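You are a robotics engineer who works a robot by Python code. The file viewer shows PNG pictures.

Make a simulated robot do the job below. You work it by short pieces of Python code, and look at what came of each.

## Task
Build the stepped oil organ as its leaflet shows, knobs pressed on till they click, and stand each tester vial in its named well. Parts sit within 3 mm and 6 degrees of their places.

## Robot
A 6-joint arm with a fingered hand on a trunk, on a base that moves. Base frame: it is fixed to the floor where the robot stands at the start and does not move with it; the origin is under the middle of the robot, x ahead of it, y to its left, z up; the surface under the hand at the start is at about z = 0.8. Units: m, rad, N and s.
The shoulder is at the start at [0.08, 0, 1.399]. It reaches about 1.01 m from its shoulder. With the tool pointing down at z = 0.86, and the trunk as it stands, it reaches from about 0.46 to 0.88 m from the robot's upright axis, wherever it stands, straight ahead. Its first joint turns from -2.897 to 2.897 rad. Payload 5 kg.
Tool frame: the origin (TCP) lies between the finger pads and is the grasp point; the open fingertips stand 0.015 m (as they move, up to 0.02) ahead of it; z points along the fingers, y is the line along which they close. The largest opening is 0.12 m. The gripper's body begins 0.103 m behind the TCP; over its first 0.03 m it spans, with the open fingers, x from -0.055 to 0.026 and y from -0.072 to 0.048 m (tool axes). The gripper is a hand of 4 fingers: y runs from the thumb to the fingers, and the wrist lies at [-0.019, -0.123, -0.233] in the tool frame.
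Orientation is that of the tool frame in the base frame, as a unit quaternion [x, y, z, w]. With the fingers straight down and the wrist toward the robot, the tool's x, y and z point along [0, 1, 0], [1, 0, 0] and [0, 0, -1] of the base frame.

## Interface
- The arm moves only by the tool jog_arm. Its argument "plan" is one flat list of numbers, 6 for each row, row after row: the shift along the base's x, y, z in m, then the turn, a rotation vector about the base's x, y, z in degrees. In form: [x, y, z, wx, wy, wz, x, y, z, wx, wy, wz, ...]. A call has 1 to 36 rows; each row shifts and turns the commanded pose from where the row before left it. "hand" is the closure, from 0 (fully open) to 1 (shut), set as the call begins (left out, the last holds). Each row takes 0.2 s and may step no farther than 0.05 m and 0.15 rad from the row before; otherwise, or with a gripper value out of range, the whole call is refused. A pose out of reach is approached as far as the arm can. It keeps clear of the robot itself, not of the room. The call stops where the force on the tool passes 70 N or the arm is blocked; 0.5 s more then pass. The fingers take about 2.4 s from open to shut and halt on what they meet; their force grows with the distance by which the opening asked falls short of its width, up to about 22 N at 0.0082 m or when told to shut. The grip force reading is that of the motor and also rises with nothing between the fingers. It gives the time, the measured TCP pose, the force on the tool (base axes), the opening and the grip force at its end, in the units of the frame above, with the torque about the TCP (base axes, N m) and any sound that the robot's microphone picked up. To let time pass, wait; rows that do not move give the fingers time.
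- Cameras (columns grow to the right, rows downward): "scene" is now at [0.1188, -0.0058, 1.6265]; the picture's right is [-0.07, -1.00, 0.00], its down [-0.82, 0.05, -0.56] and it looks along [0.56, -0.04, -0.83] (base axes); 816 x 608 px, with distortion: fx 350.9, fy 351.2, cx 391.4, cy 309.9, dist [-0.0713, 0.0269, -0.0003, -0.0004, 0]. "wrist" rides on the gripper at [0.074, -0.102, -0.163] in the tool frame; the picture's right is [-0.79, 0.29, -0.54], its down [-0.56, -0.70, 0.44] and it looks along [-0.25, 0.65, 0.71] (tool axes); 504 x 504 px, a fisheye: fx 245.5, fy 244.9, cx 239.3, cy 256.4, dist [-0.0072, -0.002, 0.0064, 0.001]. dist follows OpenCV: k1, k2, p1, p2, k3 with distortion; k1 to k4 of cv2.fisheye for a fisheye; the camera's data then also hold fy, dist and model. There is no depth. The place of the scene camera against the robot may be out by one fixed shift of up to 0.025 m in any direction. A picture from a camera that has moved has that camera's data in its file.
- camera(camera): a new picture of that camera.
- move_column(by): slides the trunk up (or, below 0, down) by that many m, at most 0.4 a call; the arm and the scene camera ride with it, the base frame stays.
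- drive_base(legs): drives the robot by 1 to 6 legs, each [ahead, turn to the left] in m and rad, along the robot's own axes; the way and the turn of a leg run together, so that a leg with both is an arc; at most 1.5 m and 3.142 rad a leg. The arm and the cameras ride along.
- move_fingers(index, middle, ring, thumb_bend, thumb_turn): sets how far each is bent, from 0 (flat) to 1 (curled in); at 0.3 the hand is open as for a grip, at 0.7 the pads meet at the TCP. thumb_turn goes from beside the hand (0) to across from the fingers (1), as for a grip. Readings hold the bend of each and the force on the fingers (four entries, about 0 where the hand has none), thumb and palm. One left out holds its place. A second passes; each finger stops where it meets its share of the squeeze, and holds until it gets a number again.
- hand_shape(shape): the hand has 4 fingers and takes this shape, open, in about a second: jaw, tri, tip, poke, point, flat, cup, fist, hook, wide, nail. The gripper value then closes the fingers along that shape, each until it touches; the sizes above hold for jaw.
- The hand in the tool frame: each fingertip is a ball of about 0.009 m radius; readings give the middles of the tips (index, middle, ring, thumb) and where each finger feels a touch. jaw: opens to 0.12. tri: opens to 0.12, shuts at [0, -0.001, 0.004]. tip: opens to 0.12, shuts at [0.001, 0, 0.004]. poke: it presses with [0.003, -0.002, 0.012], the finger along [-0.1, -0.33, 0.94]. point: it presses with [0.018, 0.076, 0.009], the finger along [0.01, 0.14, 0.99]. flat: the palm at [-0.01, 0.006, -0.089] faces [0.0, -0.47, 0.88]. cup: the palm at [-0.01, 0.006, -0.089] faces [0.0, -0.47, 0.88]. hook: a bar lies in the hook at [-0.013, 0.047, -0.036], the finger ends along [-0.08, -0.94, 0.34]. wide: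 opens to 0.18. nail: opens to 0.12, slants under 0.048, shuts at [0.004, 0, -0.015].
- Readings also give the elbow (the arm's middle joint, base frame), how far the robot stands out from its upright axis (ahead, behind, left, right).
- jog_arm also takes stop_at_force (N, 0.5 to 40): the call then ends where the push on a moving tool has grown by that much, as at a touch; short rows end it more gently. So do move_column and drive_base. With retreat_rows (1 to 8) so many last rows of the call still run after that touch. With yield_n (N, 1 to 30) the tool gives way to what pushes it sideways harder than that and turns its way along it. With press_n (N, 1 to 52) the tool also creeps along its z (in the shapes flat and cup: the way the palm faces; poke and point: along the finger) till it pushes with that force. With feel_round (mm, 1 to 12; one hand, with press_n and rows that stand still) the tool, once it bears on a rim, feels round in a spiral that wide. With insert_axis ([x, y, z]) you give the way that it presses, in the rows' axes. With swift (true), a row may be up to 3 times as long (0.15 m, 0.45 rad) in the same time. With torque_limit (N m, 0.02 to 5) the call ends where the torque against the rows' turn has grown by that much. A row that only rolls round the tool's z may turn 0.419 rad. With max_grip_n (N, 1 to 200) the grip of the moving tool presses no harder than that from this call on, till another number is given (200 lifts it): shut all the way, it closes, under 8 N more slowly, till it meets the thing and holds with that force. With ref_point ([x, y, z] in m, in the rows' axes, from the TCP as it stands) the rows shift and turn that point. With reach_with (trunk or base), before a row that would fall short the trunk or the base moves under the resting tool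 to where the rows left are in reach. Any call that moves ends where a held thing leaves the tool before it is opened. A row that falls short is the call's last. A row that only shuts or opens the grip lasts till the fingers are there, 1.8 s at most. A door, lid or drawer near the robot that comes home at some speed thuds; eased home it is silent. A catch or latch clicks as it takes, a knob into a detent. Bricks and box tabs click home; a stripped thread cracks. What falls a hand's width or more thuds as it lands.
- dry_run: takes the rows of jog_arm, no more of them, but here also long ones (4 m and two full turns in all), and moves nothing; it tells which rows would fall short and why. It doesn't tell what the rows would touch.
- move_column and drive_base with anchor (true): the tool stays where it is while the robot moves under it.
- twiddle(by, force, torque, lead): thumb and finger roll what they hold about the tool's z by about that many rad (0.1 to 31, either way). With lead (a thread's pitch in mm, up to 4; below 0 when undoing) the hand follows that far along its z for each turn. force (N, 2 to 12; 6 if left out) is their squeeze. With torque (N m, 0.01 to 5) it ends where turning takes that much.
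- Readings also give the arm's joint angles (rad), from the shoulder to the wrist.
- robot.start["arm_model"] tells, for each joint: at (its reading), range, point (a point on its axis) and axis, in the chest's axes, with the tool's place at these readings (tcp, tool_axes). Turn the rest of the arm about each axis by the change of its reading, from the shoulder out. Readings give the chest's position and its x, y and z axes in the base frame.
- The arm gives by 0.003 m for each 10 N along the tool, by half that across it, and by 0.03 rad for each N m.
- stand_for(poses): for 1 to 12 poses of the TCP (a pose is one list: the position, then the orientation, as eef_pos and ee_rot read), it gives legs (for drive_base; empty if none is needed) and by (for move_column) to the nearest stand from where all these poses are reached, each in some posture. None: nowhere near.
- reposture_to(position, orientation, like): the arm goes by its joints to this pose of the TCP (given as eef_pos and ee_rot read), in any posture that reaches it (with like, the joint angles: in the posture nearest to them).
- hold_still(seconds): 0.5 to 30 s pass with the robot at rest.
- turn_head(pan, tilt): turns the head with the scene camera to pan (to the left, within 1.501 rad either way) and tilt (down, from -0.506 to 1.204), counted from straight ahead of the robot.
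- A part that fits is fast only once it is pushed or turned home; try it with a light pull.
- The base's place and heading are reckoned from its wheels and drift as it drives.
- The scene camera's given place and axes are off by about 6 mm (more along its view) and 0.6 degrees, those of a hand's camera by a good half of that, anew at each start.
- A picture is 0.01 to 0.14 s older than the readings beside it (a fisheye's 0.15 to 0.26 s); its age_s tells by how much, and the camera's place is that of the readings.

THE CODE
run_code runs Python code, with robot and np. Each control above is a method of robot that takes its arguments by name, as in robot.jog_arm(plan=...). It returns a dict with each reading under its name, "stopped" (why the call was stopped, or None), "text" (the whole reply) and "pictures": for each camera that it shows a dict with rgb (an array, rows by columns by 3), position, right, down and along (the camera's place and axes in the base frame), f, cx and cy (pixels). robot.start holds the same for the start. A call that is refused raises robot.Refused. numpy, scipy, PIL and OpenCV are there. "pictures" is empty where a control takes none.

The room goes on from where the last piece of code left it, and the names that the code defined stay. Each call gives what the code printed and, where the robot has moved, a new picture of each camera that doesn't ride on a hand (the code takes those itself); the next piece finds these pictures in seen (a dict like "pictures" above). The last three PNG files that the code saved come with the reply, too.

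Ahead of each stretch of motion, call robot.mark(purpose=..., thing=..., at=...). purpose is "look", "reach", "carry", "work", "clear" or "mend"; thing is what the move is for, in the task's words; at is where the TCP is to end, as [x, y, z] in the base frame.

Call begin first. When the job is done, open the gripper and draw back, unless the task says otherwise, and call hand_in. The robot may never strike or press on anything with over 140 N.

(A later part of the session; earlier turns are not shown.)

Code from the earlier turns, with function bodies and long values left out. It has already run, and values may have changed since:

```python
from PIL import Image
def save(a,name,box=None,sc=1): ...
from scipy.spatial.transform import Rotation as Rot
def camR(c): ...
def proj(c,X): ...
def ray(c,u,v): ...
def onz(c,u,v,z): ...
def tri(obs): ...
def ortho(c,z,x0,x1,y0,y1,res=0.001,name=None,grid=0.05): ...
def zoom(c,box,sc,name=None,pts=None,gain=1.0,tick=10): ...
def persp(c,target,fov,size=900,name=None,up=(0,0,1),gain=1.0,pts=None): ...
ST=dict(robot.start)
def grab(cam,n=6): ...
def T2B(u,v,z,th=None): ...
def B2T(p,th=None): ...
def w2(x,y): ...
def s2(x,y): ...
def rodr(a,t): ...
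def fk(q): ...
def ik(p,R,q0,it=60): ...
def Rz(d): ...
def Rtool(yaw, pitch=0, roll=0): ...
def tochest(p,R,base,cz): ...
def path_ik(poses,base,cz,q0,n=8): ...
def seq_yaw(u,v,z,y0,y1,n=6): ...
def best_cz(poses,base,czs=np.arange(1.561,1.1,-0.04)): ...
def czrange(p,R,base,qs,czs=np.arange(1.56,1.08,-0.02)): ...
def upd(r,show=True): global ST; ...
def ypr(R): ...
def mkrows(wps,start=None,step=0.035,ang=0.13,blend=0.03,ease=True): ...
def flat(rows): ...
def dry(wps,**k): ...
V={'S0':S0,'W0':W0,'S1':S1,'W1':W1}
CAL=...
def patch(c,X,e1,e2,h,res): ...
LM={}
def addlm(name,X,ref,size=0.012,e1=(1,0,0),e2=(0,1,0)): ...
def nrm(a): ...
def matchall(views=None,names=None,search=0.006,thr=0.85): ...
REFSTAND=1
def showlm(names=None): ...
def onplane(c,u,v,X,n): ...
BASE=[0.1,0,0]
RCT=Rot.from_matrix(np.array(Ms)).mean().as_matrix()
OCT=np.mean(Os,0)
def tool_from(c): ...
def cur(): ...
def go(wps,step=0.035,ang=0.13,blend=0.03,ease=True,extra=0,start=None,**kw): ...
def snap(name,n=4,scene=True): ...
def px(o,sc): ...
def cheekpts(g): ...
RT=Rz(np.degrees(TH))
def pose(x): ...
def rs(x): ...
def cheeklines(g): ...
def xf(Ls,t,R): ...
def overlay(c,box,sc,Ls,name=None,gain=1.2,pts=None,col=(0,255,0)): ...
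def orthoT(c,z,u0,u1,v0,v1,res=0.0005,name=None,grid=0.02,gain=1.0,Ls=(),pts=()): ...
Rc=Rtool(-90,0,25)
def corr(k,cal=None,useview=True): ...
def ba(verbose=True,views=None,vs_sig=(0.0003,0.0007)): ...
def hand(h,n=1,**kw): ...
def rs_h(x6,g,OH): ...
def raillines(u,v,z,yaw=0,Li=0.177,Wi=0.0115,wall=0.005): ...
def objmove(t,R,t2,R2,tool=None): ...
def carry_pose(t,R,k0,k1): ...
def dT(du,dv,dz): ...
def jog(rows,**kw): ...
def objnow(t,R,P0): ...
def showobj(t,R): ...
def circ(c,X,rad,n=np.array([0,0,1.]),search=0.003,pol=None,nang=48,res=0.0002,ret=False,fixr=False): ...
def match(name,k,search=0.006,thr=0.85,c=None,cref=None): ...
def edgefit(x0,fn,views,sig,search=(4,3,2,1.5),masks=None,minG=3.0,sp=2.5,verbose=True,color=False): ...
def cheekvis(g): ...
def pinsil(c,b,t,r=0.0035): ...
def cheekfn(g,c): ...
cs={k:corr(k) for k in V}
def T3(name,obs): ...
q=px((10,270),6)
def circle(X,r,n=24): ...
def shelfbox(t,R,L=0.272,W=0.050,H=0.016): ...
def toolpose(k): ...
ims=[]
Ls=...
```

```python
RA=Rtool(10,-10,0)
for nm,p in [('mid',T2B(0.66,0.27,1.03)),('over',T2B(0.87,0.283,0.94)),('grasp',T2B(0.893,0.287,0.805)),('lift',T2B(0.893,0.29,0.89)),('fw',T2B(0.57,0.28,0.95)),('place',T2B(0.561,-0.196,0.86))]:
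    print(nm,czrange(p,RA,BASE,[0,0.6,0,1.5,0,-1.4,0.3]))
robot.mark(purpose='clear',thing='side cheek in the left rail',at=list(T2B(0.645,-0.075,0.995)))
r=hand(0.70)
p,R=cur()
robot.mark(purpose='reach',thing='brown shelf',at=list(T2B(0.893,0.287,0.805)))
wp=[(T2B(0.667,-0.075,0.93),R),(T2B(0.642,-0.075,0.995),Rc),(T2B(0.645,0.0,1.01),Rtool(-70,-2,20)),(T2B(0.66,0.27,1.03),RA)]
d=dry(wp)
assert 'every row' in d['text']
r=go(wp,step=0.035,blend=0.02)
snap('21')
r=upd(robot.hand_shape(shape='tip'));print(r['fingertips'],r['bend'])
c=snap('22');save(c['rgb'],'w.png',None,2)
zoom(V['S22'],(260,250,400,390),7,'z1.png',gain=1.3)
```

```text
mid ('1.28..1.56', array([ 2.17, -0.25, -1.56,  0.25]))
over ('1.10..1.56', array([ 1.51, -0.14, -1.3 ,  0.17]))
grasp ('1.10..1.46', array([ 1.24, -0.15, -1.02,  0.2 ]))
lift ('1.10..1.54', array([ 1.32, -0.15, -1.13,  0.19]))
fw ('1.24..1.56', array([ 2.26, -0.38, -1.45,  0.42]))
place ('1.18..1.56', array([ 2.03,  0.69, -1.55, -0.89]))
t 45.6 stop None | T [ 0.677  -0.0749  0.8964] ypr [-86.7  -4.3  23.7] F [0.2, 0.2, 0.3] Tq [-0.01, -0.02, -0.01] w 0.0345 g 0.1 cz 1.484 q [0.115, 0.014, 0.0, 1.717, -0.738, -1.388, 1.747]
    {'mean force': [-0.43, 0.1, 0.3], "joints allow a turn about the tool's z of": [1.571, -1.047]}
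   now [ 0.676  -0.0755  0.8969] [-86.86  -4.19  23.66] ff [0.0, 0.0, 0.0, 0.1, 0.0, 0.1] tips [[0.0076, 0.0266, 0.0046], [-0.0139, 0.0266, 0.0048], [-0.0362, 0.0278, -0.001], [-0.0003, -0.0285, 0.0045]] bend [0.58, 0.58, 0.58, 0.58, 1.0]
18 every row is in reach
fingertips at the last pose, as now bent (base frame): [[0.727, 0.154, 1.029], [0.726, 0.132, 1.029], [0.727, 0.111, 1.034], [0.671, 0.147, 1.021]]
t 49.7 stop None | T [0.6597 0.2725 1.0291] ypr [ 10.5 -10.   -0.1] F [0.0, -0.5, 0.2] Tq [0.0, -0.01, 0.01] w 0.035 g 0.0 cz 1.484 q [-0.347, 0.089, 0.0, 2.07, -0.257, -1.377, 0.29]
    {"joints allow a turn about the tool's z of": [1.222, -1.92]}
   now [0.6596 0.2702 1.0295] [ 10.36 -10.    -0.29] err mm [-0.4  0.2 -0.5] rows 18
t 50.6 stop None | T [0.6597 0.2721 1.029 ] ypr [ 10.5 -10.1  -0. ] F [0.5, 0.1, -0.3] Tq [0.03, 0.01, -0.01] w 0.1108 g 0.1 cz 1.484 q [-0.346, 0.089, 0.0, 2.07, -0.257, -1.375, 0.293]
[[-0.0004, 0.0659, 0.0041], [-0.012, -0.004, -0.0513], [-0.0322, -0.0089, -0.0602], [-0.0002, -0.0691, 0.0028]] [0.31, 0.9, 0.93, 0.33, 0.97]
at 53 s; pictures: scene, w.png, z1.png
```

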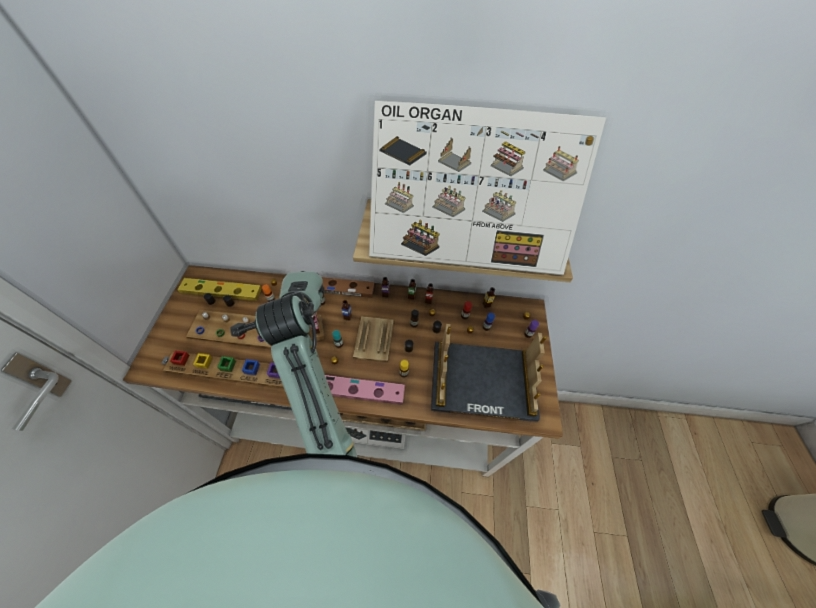

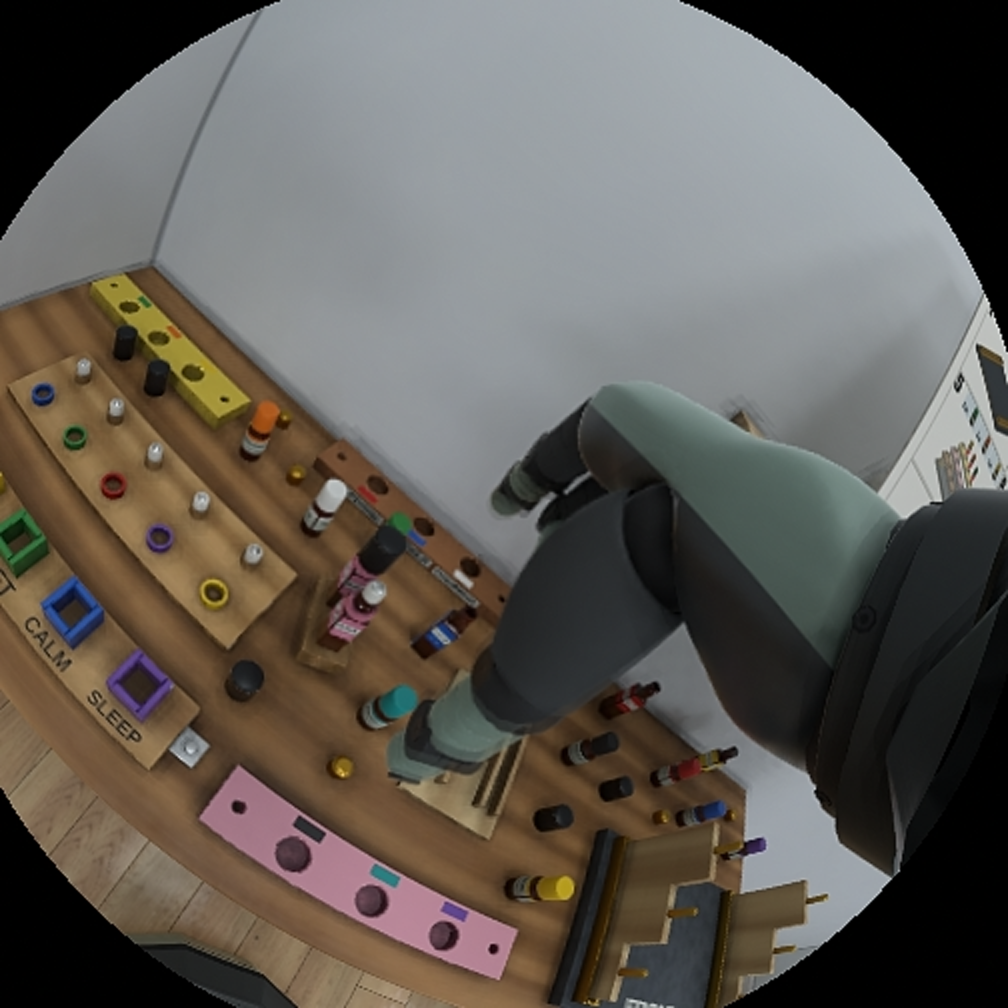

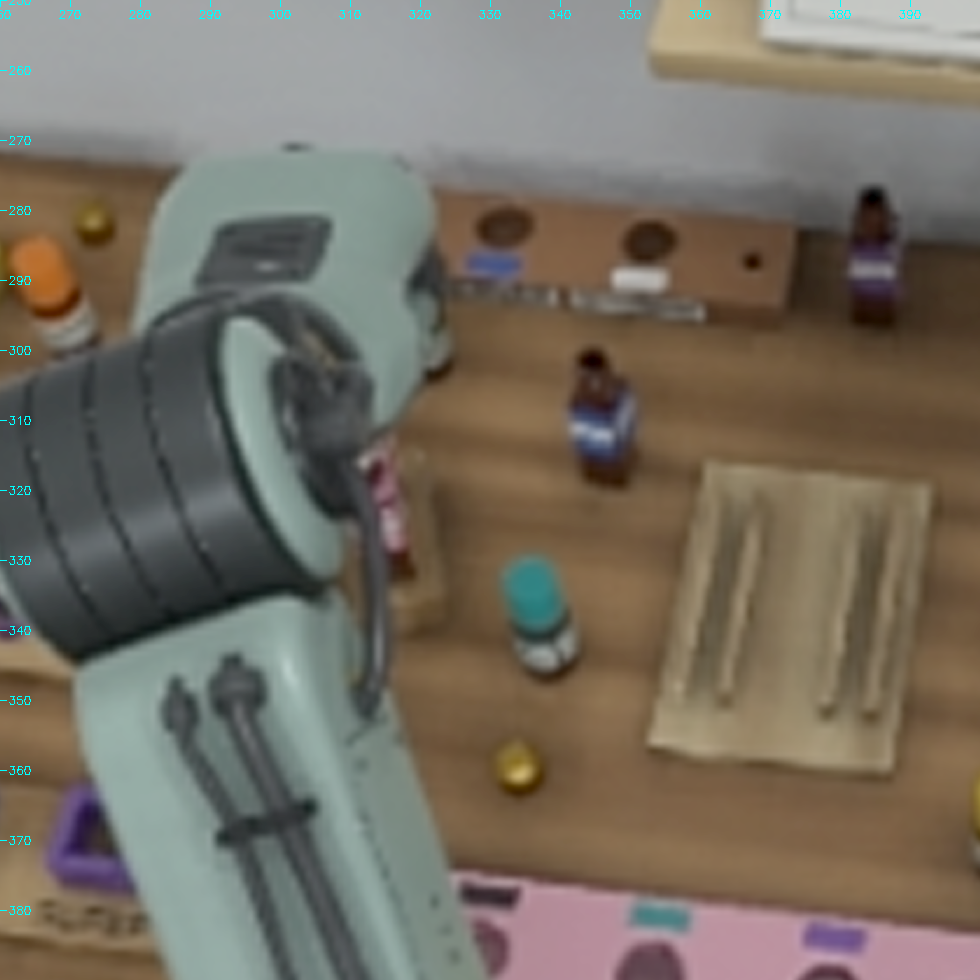

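```python
matchall(['W21','S21','W22','S22'],search=0.005,thr=0.8);ba(vs_sig=(0.001,0.003));cs={k:corr(k) for k in V}
showlm(['br_w2','br_h1','fr_O','ye_h2'])
r=upd(robot.move_column(by=-0.06))
Xw=LM['br_w2']['X']
tip=np.array([0.0,0.023,0.005])
pg=Xw+np.array([0,0,-0.002])-RA@tip;print(B2T(pg))
wp=[(T2B(0.835,0.28,0.965),RA),(pg+dT(-0.004,0,0.09),RA),(pg+dT(0,0,0.032),RA)]
d=dry(wp)
assert 'every row' in d['text']
r=go(wp,step=0.028,blend=0.025,hand=0.77);print(r['fingertips'],r['finger forces'])
c=snap('23');save(c['rgb'],'w.png',None,2)
matchall(['W23','S23'],search=0.005,thr=0.8);ba(False,vs_sig=(0.001,0.003));cs={k:corr(k) for k in V};print(CAL['view'].get('W23'),[n for n in LM if 'W23' in LM[n]['obs']])
def toolc(k):
    # tool pose as seen through the corrected camera of view k
    c=cs[k] if k in cs else corr(k);m=CAL['W'];A=camR(c).T@Rot.from_rotvec(m[3:]).as_matrix().T
    R=A@RCT.T;return c['position']-A@m[:3]-R@OCT,R
p,R=toolc('W23');print(B2T(p),ypr(R))
tips=[p+R@np.array(t) for t in r['fingertips']];print([B2T(t) for t in tips])
overlay(cs['W23'],(170,220,320,380),8,circle(Xw,0.0132),'z1.png',pts=tips,gain=1.5)
```

```text
W [ 1.3  2.8 -1.4 -9.5 -2.  -0.8 -1.1  0.8 -2.1  0.9 -0.7] sd [1.  1.1 1.8 1.7 1.9 1.7 1.5 0.4 1.3 1.1 0.8]
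S [22.5 -2.1  8.3 -5.  -3.5  1.1  2.3 -0.1 -0.2  3.8 -1.5] sd [1.5 1.4 3.3 2.2 2.4 1.8 3.  0.6 2.3 2.5 2. ]
{0: array([-2.1,  0.2, -1.7]), 1: array([0., 0., 0.])}
{'W16': (2, 0.04), 'S16': (42, 0.03), 'W17': (1, 0.06), 'S17': (42, 0.03), 'W18': (2, 0.05), 'S18': (42, 0.02), 'W19': (2, 0.05), 'S19': (42, 0.03), 'W20': (2, 0.04), 'S20': (42, 0.03), 'W21': (22, 0.14), 'S21': (33, 0.03), 'W22': (22, 0.14), 'S22': (33, 0.03)}
br_w2 [0.9147 0.291  0.8121] [1.2 0.9 2.4] 24 max 0.18 S1
br_h1 [0.9109 0.4094 0.8109] [3.5 1.6 4.5] 17 max 0.16 S1
fr_O [ 0.5505 -0.189   0.813 ] [0.8 0.8 2.3] 26 max 0.15 W2
ye_h2 [0.8579 0.5543 0.8145] [2.2 1.5 3.1] 23 max 0.47 S2
t 56.0 stop None | T [0.6611 0.2721 0.9701] ypr [ 10.5 -10.1  -0. ] F [0.1, 0.2, -0.3] Tq [-0.01, -0.01, -0.02] w 0.1082 g 0.0 cz 1.4245 q [-0.346, 0.089, 0.0, 2.07, -0.257, -1.377, 0.291]
[0.8915 0.2869 0.8111]
11 every row is in reach
fingertips at the last pose, as now bent (base frame): [[0.995, 0.121, 0.851], [0.913, 0.11, 0.897], [0.909, 0.089, 0.905], [0.859, 0.122, 0.829]]
t 59.9 stop None | T [0.8919 0.2875 0.8421] ypr [ 10.5 -10.1  -0. ] F [0.4, -0.7, 0.7] Tq [0.0, -0.03, -0.01] w 0.0281 g 0.0 cz 1.4245 q [-0.171, 0.588, 0.0, 0.934, -0.19, -0.719, 0.262]
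    {"joints allow a turn about the tool's z of": [0.873, -0.873]}
   now [0.8905 0.2867 0.8431] [10.36 -9.92 -0.01] err mm [-1.1 -0.2  0.1] rows 13
[[0.0009, 0.023, 0.0054], [-0.0123, -0.0039, -0.0552], [-0.0334, -0.008, -0.0646], [-0.0003, -0.024, 0.0029]] [0.0, 0.0, 0.0, 0.1, 0.0, 0.0]
[ 0.0018 -0.0013 -0.0008  0.0039  0.0025  0.0007] ['br_h1', 'br_w1', 'brd2']
[0.8917 0.2864 0.846 ] [ 10.3846 -10.1881  -0.018 ]
[array([0.9148, 0.2915, 0.8448]), array([0.8806, 0.2719, 0.8997]), array([0.8788, 0.2501, 0.9082]), array([0.8691, 0.2819, 0.8389])]
at 60 s; pictures: scene, w.png, z1.png
```

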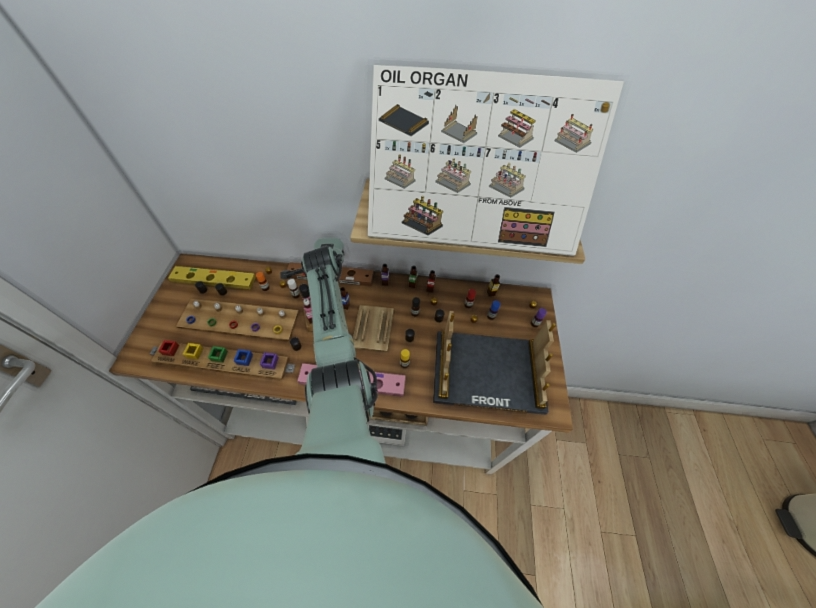

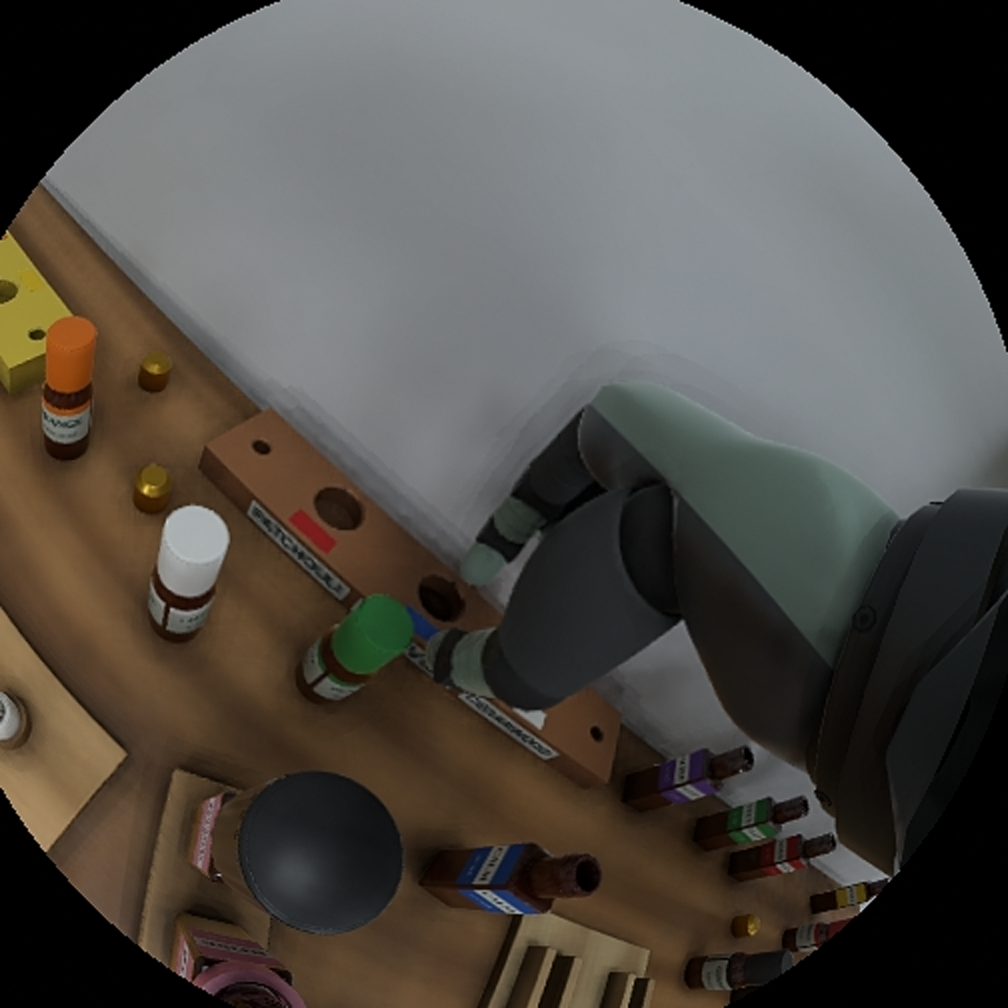

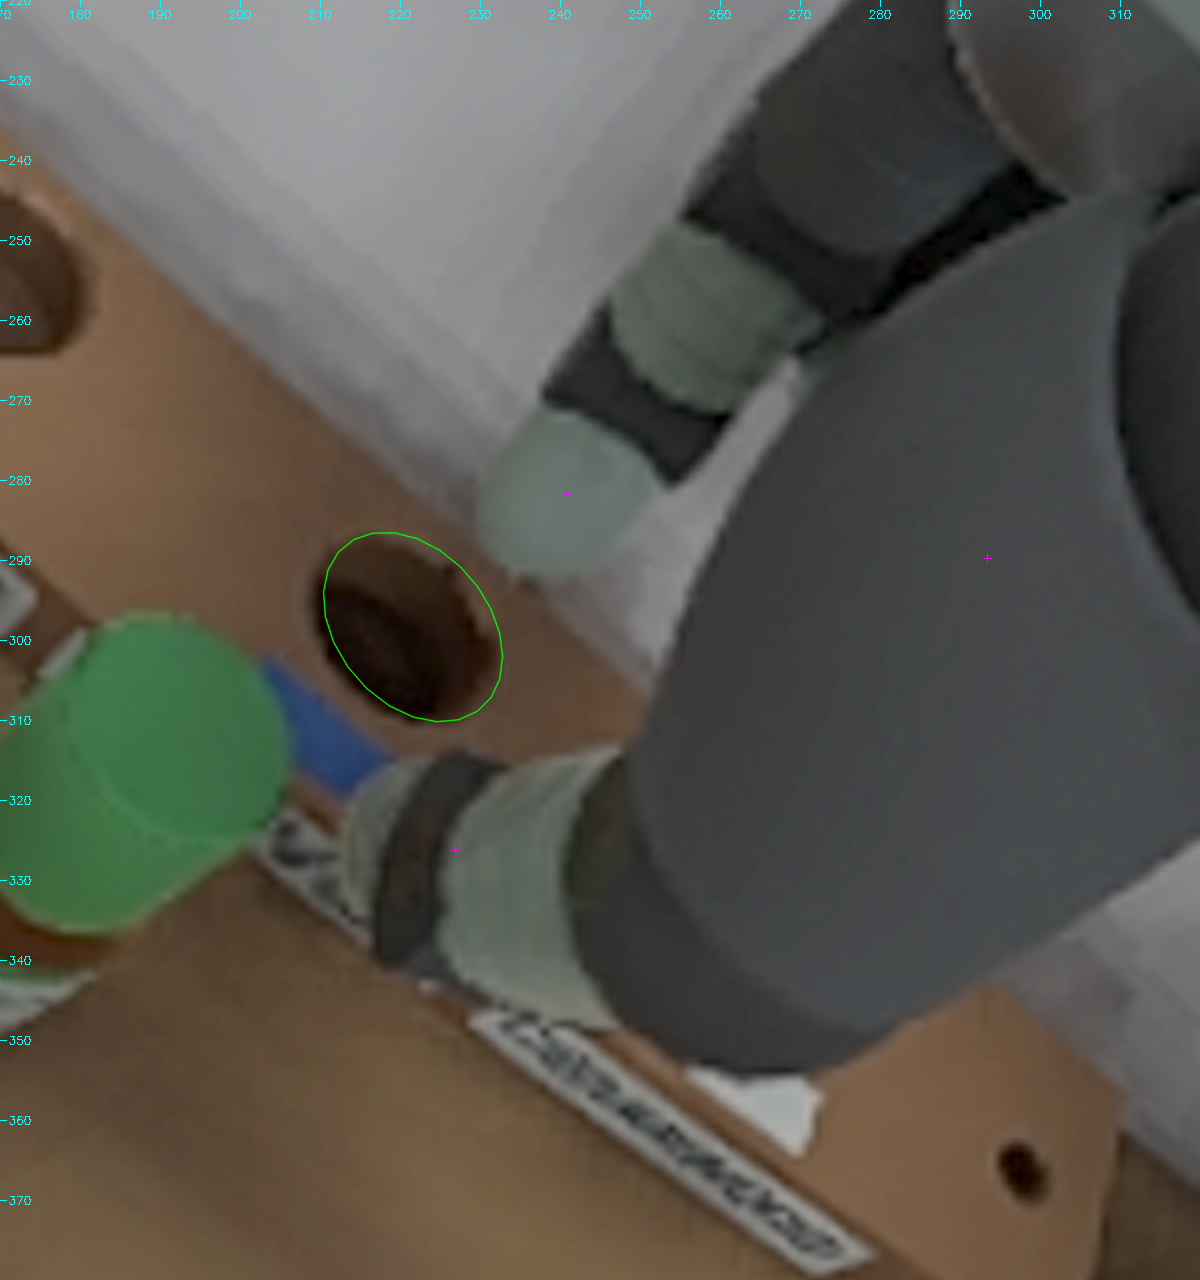

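```python
r=jog([[0,0,-0.005]]*5+[[0,0,-0.003]]*2+[[0,0,-0.0015]]*6,stop_at_force=3)
print(r['fingertips'],r.get('touch'))
snap('24',scene=False);cs['W24']=corr('W24');p,R=toolc('W24');tips=[p+R@np.array(t) for t in r['fingertips']];print([B2T(t) for t in tips])
zoom(V['W24'],(170,220,320,380),8,'z1.png',gain=1.6)
```

```text
t 61.7 stop stopped in row 7: the force on the tool changed by as much as was asked; the commanded pose now lies on the row's line, as far along as the tool got | T [0.8915 0.2879 0.8198] ypr [10.5 -9.9 -0. ] F [0.0, 0.1, 0.4] Tq [0.0, -0.05, 0.01] w 0.0278 g 0.0 cz 1.4245 q [-0.171, 0.607, 0.0, 0.829, -0.213, -0.637, 0.29]
    {'touch': [None, None, None, [0.0051, -0.027, 0.0145]], "joints allow a turn about the tool's z of": [0.698, -0.698], 'stopped in row 7': "the force on the tool changed by as much as was asked; the commanded pose now lies on the row's line, as far along as the tool got"}
   now [0.8923 0.2856 0.8199] [ 10.42 -10.     0.02] moved [  1.8  -1.1 -23.3] F_T [-0.   0.1  0.4] ff [0.0, 0.1, 0.0, 0.0, 0.5, 0.0]
[[0.0009, 0.023, 0.0054], [-0.0123, -0.0039, -0.0552], [-0.0334, -0.008, -0.0646], [-0.0002, -0.0237, 0.0034]] [None, None, None, [0.0051, -0.027, 0.0145]]
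[array([0.9153, 0.2907, 0.8186]), array([0.8813, 0.271 , 0.8736]), array([0.8795, 0.2493, 0.8821]), array([0.8699, 0.2813, 0.8124])]
at 62 s; pictures: scene, z1.png
```

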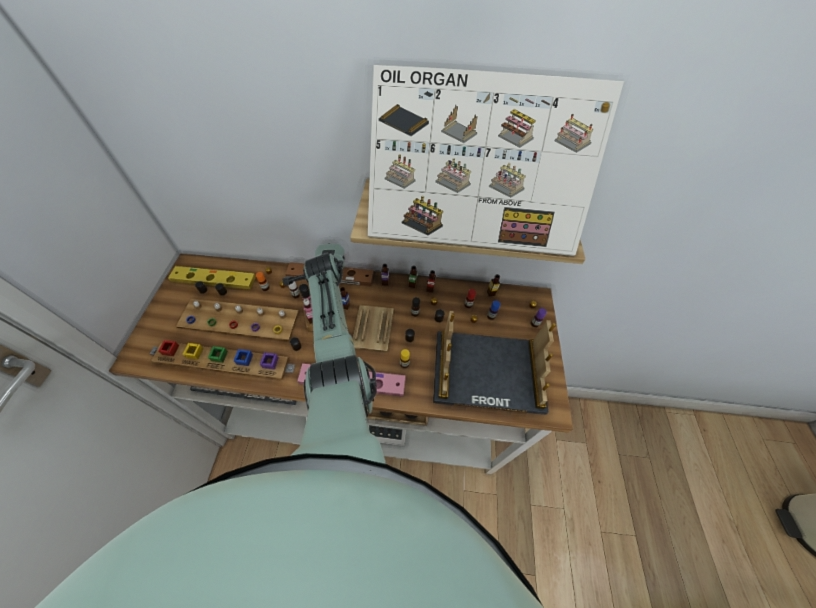

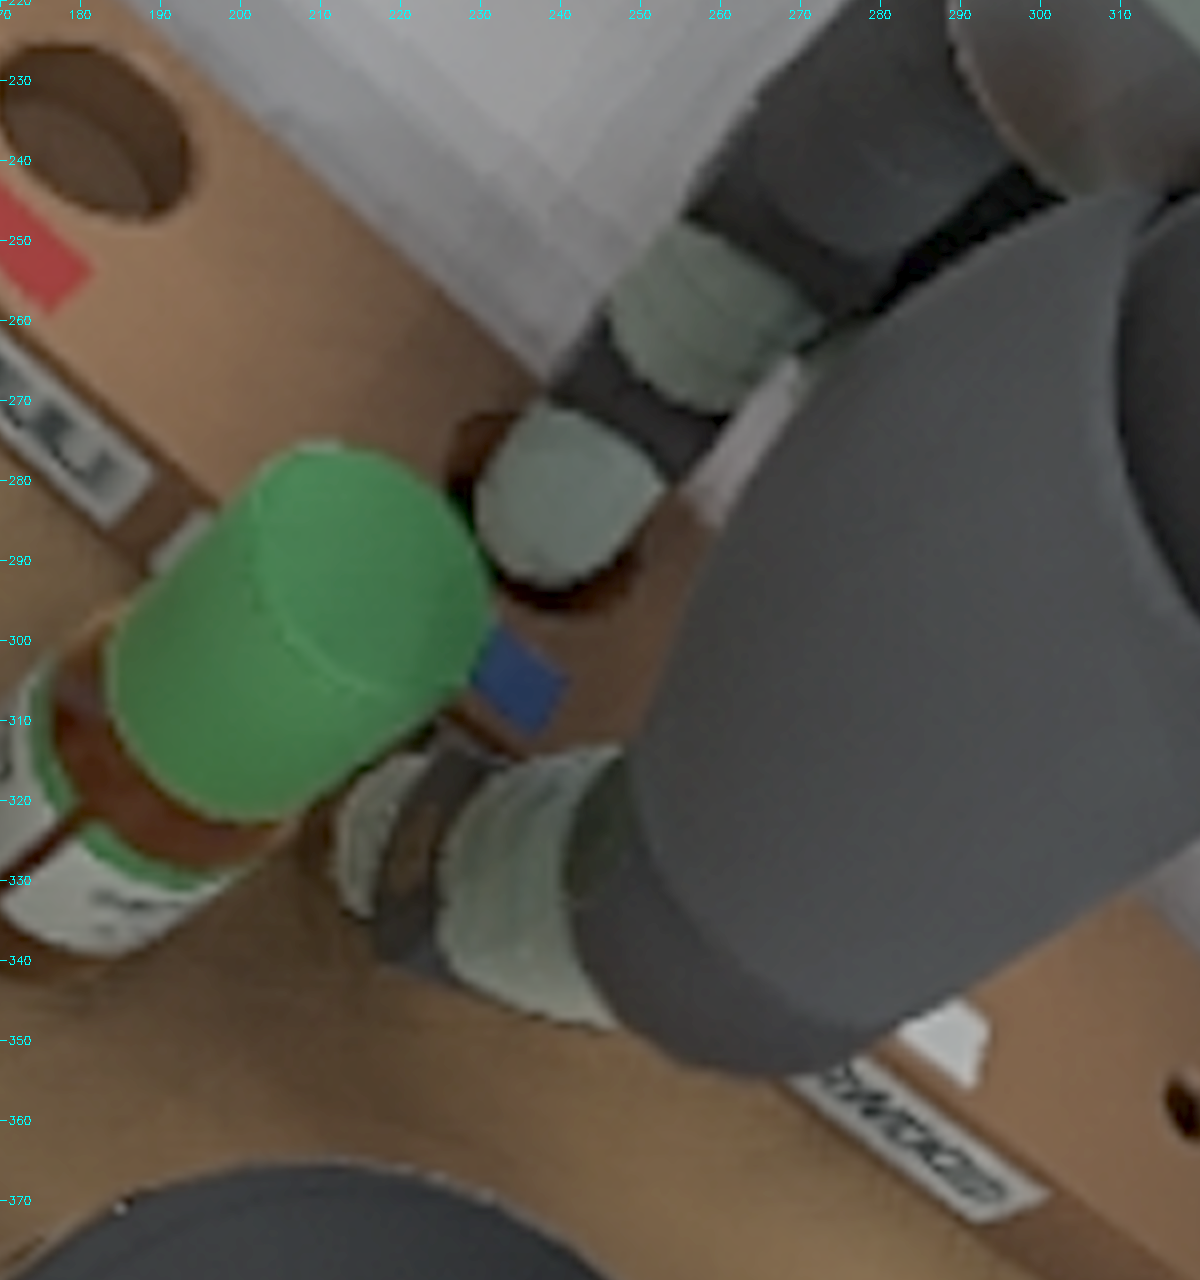

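```python
p,R=cur();piv=p+R@np.array([0,-0.026,0.012])
ax=R[:,0]
D=Rot.from_rotvec(ax*np.radians(5.5)).as_matrix();print(ypr(D@R))
tg=(piv+D@(p-piv)+np.array([0,0,0.0003]),D@R);print(B2T(tg[0]))
r=go([tg],ang=0.014,ease=False,stop_at_force=3)
print(r['fingertips'],r.get('touch'),r['finger forces'])
snap('25',scene=False)
zoom(V['W25'],(170,220,320,380),8,'z1.png',gain=1.6)
```

```text
[10.4243 -4.4956  0.0152]
[0.8937 0.2858 0.8179]
t 63.3 stop None | T [0.8916 0.2873 0.8187] ypr [10.  -4.6  0.3] F [-1.4, -0.6, 0.9] Tq [-0.01, -0.05, -0.01] w 0.0286 g 0.0 cz 1.4246 q [-0.166, 0.682, 0.0, 0.731, -0.173, -0.702, 0.267]
    {'touch': [None, [-0.0108, 0.044, -0.0379], None, None], "joints allow a turn about the tool's z of": [0.524, -0.524]}
   now [0.8919 0.2874 0.8185] [ 9.97 -4.64  0.25] err mm [-1.8  1.6  0.6] rows 7
[[0.0009, 0.023, 0.0054], [-0.0123, -0.0039, -0.0552], [-0.0334, -0.008, -0.0646], [0.0002, -0.0247, 0.0029]] [None, [-0.0108, 0.044, -0.0379], None, None] [0.3, 2.6, 0.0, 0.0, 0.1, 0.1]
at 63 s; pictures: scene, z1.png
```

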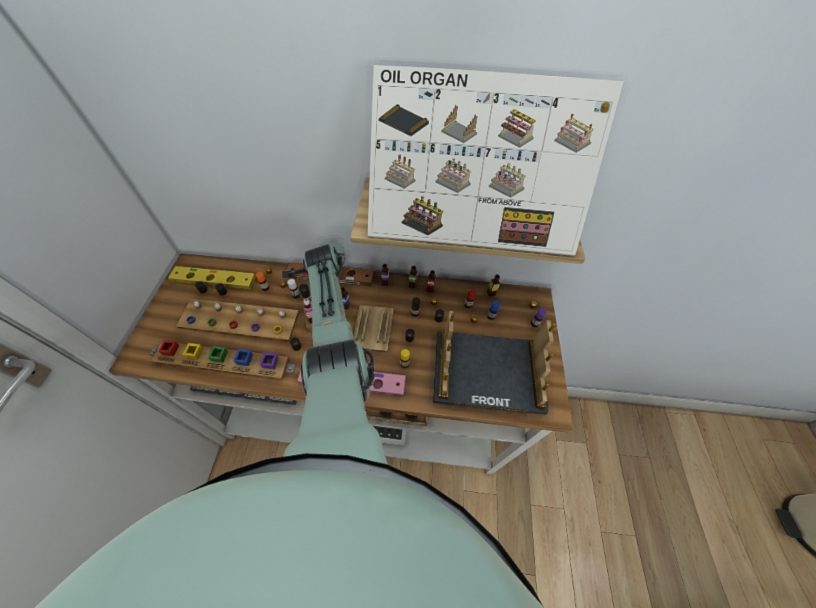

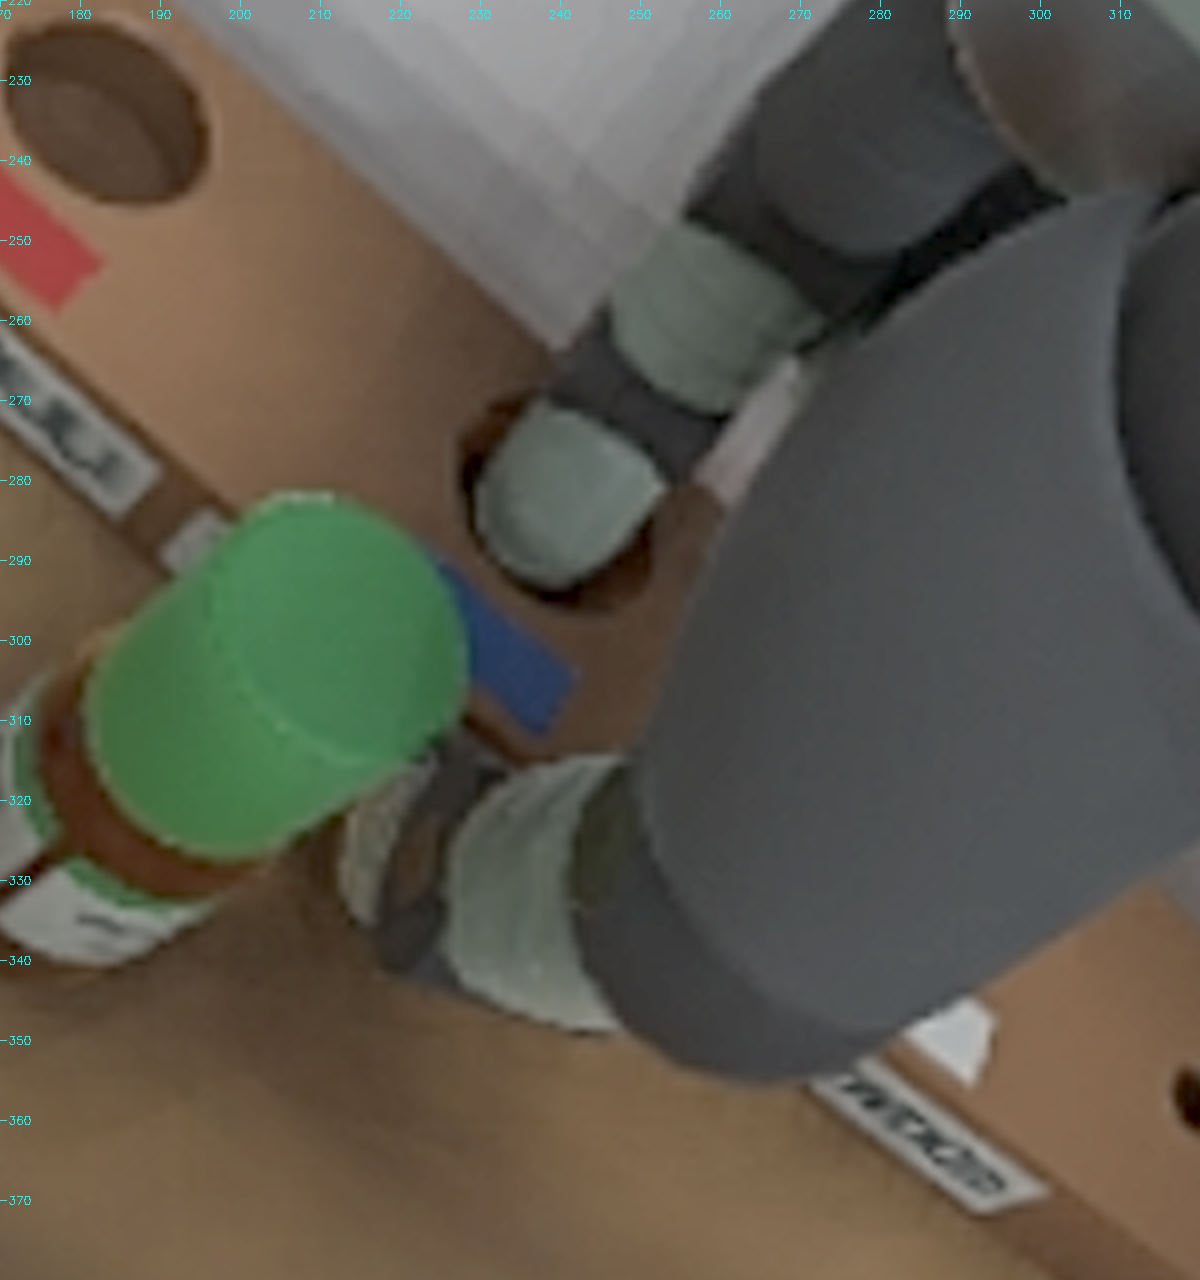

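```python
import inspect
ZPRI={}
def ba(verbose=True,views=None,vs_sig=(0.001,0.003)):
    names=[n for n in LM if len(LM[n]['obs'])>=2];vs=[k for k in (views or V) if any(k in LM[n]['obs'] for n in names)]
    sts=sorted({V[k]['stand'] for k in vs}-{REFSTAND})
    x0=np.r_[CAL['W'],CAL['WI'],CAL['S'],CAL['SI'],np.ravel([CAL['stand'].get(s,np.zeros(3)) for s in sts]),np.ravel([CAL['view'].get(k,np.zeros(6)) for k in vs]),np.ravel([LM[n]['X'] for n in names])]
    o1=22;o2=o1+3*len(sts);o3=o2+6*len(vs)
    ob={k:([i for i,n in enumerate(names) if k in LM[n]['obs']],np.array([LM[n]['obs'][k] for n in names if k in LM[n]['obs']])) for k in vs}
    si=[0.004,0.002,0.005,0.005,0.004]
    sig=np.r_[[0.003]*3,[0.005]*3,si,[0.015]*3,[0.01]*3,si,[0.02,0.02,0.03]*len(sts),np.ravel([([vs_sig[0]]*3+[vs_sig[1]]*3) if not(k in('W1','S1') or V[k].get('loose')) else ([0.002]*3+[0.003]*3) for k in vs])]
    def unpack(x): return {'W':x[:6],'WI':x[6:11],'S':x[11:17],'SI':x[17:22],'stand':{s:x[o1+3*i:o1+3*i+3] for i,s in enumerate(sts)},'view':{k:x[o2+6*i:o2+6*i+6] for i,k in enumerate(vs)}}
    def resv(x,k): 
        return (proj(corr(k,unpack(x)),x[o3:].reshape(-1,3)[ob[k][0]])-ob[k][1])
    x=x0.copy();X00=x0[o3:].copy();pw=np.r_[1/sig**2,np.full(len(x)-o3,1/0.03**2)]
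    for n,(z,s_) in ZPRI.items():
        if n in names: i=names.index(n);X00[3*i+2]=z;pw[o3+3*i+2]=1/s_**2
    for it in range(8):
        Hh=np.zeros((len(x),len(x)));g=np.zeros(len(x))
        for vi,k in enumerate(vs):
            r0=resv(x,k);e=np.linalg.norm(r0,axis=1);w=1/0.2/np.sqrt(1+(e/0.4)**2)
            idx=list(range(0,11) if k[0]=='W' else range(11,22))+list(range(o2+6*vi,o2+6*vi+6))
            if V[k]['stand'] in sts: idx+=list(range(o1+3*sts.index(V[k]['stand']),o1+3*sts.index(V[k]['stand'])+3))
            n=len(r0);J=np.zeros((n,2,len(idx)+3*n))
            for a,i in enumerate(idx):
                xx=x.copy();xx[i]+=1e-6;J[:,:,a]=(resv(xx,k)-r0)/1e-6
            for d in range(3):
                xx=x.copy();xx[o3+d::3]+=1e-6;dd=(resv(xx,k)-r0)/1e-6
                for j in range(n): J[j,:,len(idx)+3*j+d]=dd[j]
            idx=idx+[o3+3*j+d for j in ob[k][0] for d in range(3)]
            J=(J*w[:,None,None]).reshape(2*n,-1);rr=(r0*w[:,None]).ravel()
            Hh[np.ix_(idx,idx)]+=J.T@J;g[idx]+=J.T@rr
        Hh+=np.diag(pw);g+=pw*np.r_[x[:o3],x[o3:]-X00]
        dx=-np.linalg.solve(Hh,g);x+=dx
        if np.abs(dx).max()<2e-5: break
    sd=np.sqrt(np.diag(np.linalg.inv(Hh)))
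    cal=unpack(x)
    for q in('W','S','WI','SI'): CAL[q]=cal[q]
    CAL['stand'].update(cal['stand']);CAL['view'].update(cal['view'])
    for i,n in enumerate(names): LM[n]['X']=x[o3+3*i:o3+3*i+3].copy();LM[n]['sd']=sd[o3+3*i:o3+3*i+3]
    if verbose:
        print('W',(x[:11]*1000).round(1),'sd',(sd[:11]*1000).round(1));print('S',(x[11:22]*1000).round(1));print({s:(v*1000).round(1) for s,v in CAL['stand'].items()})
        print({k:(len(ob[k][0]),round(float(np.median(np.linalg.norm(resv(x,k),axis=1))),2)) for k in vs[-8:]})
    global cs
    cs={k:corr(k) for k in V}
for n in LM:
    if n[:2] in('pk','br','ye') and n[2]=='_': ZPRI[n]=(0.8165,0.001)
# drop the many duplicate scene views to keep the fit small
for k in ['S5','S6','S8','S9','S10','S11','S13','S14','S16','S17','S18','S19','S20','S22']:
    for n in LM: LM[n]['obs'].pop(k,None)
    V.pop(k)
addlm('br_h2',LM['br_w2']['X']+dT(-0.0055,-0.119,0),'W3',0.011);LM['br_h2']['rad']=0.005;ZPRI['br_h2']=(0.8165,0.001)
LM['br_h2']['obs']['W3']=match('br_h2','W3')[0]
ba(False);matchall(search=0.003,thr=0.8);ba()
showlm(['pk_h1','pk_h2','pk_w1','pk_w3','br_h1','br_h2','br_w1','br_w2','br_w3','fr_O','railR_f','railL_f'])
for k in V:
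    if k[0]=='W': print(k,(CAL['view'].get(k,np.zeros(6))*1000).round(1),sum(k in LM[n]['obs'] for n in LM))
T3('wall corner',[('W2',134.2,69.5),('W3',8.7,119),('W0',298.3,105.6)])
T3('bracket',[('W2',141.2,136.5),('W3',55,189),('W4',74,95),('W12',9,192)])
T3('table br',[('W7',99.5,243.5),('W4',239,138),('S2',554,282),('W3',209,163)])
p,R=toolc('W25');print(B2T(p),ypr(R),[B2T(p+R@np.array(t)) for t in ST['fingertips']])
```

```text
W [ 3.4  0.4 -5.9 -7.4 -1.6 -1.7 -1.8  1.2 -2.1 -0.3 -0. ] sd [0.5 0.5 0.6 1.7 1.8 1.5 1.4 0.4 1.3 1.1 0.7]
S [22.1 -5.1  4.2 -4.8 -3.4 -0.   2.1 -0.3  0.5  2.  -0.6]
{0: array([-2.3,  0. , -1.7]), 1: array([0., 0., 0.])}
{'W20': (2, 0.03), 'W21': (22, 0.14), 'S21': (33, 0.05), 'W22': (22, 0.11), 'W23': (6, 0.11), 'S23': (35, 0.09), 'W24': (4, 0.12), 'W25': (5, 0.14)}
pk_h1 [0.5683 0.2773 0.8169] [0.5 0.5 0.4] 13 max 0.26 S23
pk_h2 [0.5664 0.0411 0.8161] [0.5 0.5 0.4] 19 max 0.29 W12
pk_w1 [0.562  0.2275 0.8161] [0.5 0.5 0.4] 14 max 0.19 W3
pk_w3 [0.561  0.0914 0.8162] [0.5 0.5 0.4] 15 max 0.45 S1
br_h1 [0.9079 0.4095 0.8165] [1.1 0.8 0.9] 9 max 0.14 W25
br_h2 [0.9065 0.1734 0.8164] [0.6 0.6 0.5] 12 max 0.23 W3
br_w1 [0.9139 0.3597 0.816 ] [0.9 0.7 0.6] 10 max 0.19 S1
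br_w2 [0.9133 0.2918 0.8162] [0.7 0.6 0.5] 15 max 0.23 W1
br_w3 [0.9129 0.2237 0.8162] [0.7 0.6 0.6] 17 max 0.24 S12
fr_O [ 0.5491 -0.1884  0.8188] [0.7 0.6 0.7] 17 max 0.16 W2
railR_f [ 0.5424 -0.3097  0.8335] [1.6 2.  4.2] 5 max 0.08 S1
railL_f [ 0.5419 -0.0737  0.834 ] [0.6 0.6 1. ] 9 max 0.15 S1
W0 [ 0.   1.1 -0.   0.6  0.1  0.6] 33
W1 [ 0.3 -1.7  3.5 -3.7 -2.5 -3.5] 36
W2 [-0.5  1.6 -0.5  0.8 -3.7 -1.4] 30
W3 [-0.4  1.   0.7  5.5 -0.3 -7. ] 18
W4 [ 0.6 -1.  -0.5 -0.6  1.3  0.1] 8
W5 [ 0.3 -1.  -0.2 -0.7 -0.4  1.8] 8
W6 [-0.9  1.   1.3  0.6 -1.  -0.4] 10
W7 [ 0.3  0.2 -0.3 -1.2  0.7 -0.6] 3
W8 [ 0.1 -0.3 -0.   0.5  0.6 -0.1] 2
W9 [-0.9 -0.2  0.5  1.4 -1.9  1.6] 2
W10 [ 0.1 -0.1  0.3  0.7 -0.2 -0.4] 2
W11 [ 0.1 -0.5  0.6  1.9 -0.2 -0.6] 2
W12 [ 1.8 -1.3 -2.2 -0.8  4.8 -2.8] 12
W13 [ 0.3  0.2  0.3  0.7 -0.5  0.5] 8
W14 [-0.7  0.8  0.3 -0.3 -2.2  2. ] 8
W15 [ 0.5 -0.4 -0.3 -0.   1.4 -0.9] 2
W16 [-0.7  0.  -0.1  0.2 -0.7  1.6] 2
W17 [ 0.1  0.6 -0.7 -2.3  0.4  0.1] 1
W18 [-0.3  0.1  0.  -0.   0.4  1.4] 2
W19 [-0.3  0.1 -0.   0.   0.4  1.4] 2
W20 [-0.5  0.   0.5  0.2 -1.8  0.4] 2
W21 [ 0.1 -0.9  0.7 -5.2 -0.5  3.3] 22
W22 [-0.4  0.3  0.1 -0.6  0.9  0.8] 22
W23 [ 2.4 -2.2 -2.   2.1  5.7 -0.8] 6
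W24 [-1.2  0.1  0.  -2.5 -0.8  1.1] 4
W25 [ 0.4  1.2  0.1 -0.1 -0.3  1.1] 5
wall corner [0.9481 0.1601 1.1343] [[0.4, -0.4], [-0.7, -1.5], [-0.8, 0.6]]
bracket [0.9435 0.133  1.0287] [[0.6, -0.9], [0.1, 0.6], [0.4, -0.4], [-0.3, 1.6]]
table br [ 0.9394 -0.3979  0.7957] [[0.7, 0.9], [-1.6, -1.1], [-0.6, 1.3], [0.5, -0.6]]
[0.8914 0.2865 0.818 ] [ 9.931  -4.6466  0.3016] [array([0.9143, 0.2914, 0.8145]), array([0.8854, 0.2726, 0.8726]), array([0.8842, 0.2509, 0.8815]), array([0.8674, 0.2825, 0.8131])]
at 63 s; pictures: none, as the robot has not moved
```

```python
r=jog([[-0.0015,0,0],[0,0,-0.001],[0,0,-0.001],[0,0,-0.001],[0,0,-0.001]],stop_at_force=2.5)
print(r['fingertips'],r.get('touch'))
```

```text
t 64.5 stop stopped in row 3: the force on the tool changed by as much as was asked; the commanded pose now lies on the row's line, as far along as the tool got | T [0.8905 0.2873 0.8184] ypr [10.  -4.5  0.2] F [-0.3, 0.1, 0.8] Tq [0.01, -0.04, 0.01] w 0.0279 g 0.0 cz 1.4245 q [-0.169, 0.677, 0.0, 0.742, -0.178, -0.707, 0.269]
    {'touch': [[0.0037, 0.0254, 0.0157], None, None, None], "joints allow a turn about the tool's z of": [0.524, -0.524], 'stopped in row 3': "the force on the tool changed by as much as was asked; the commanded pose now lies on the row's line, as far along as the tool got"}
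   now [0.8898 0.2866 0.8185] [ 9.96 -4.66  0.06] moved [-2.  -0.9 -0. ] F_T [-0.3  0.   0.8] ff [0.9, 0.1, 0.0, 0.1, 0.1, 0.0]
[[0.0009, 0.023, 0.0054], [-0.0123, -0.0039, -0.0552], [-0.0334, -0.008, -0.0646], [0.0002, -0.0247, 0.0029]] [[0.0037, 0.0254, 0.0157], None, None, None]
at 64 s; pictures: scene
```

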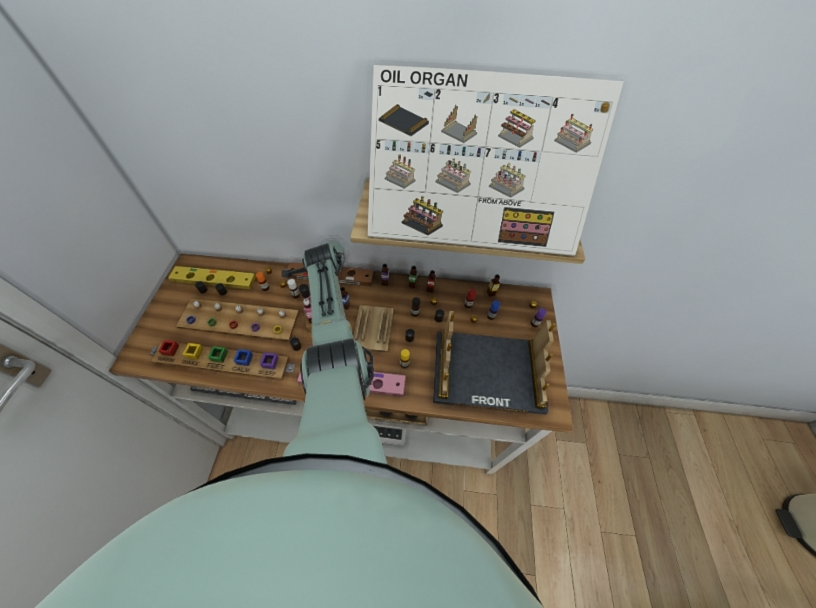

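```python
r=hand(1.0,n=7,max_grip_n=12)
snap('26',scene=False)
zoom(V['W26'],(90,190,330,400),5,'z1.png',gain=1.6)
```

```text
t 66.5 stop None | T [0.8912 0.288  0.8196] ypr [ 9.9 -4.3  0.1] F [0.5, 0.0, 2.3] Tq [0.05, -0.09, -0.05] w 0.0148 g 11.8 cz 1.4245 q [-0.169, 0.679, 0.0, 0.742, -0.176, -0.716, 0.269]
    {'mean force': [0.54, -0.15, 2.18], 'touch': [[0.0033, 0.011, 0.0079], None, None, [-0.0011, -0.0101, 0.0036]], "joints allow a turn about the tool's z of": [0.524, -0.524]}
   now [0.8904 0.287  0.8192] [ 9.8  -4.37  0.04] ff [14.1, 0.0, 0.0, 0.0, 10.1, 0.0] tips [[0.0017, 0.0149, 0.0051], [-0.0112, -0.0037, -0.0695], [-0.0331, -0.0062, -0.0772], [0.0001, -0.0172, 0.0033]] bend [0.65, 1.0, 1.0, 0.65, 1.0]
at 67 s; pictures: scene, z1.png
```

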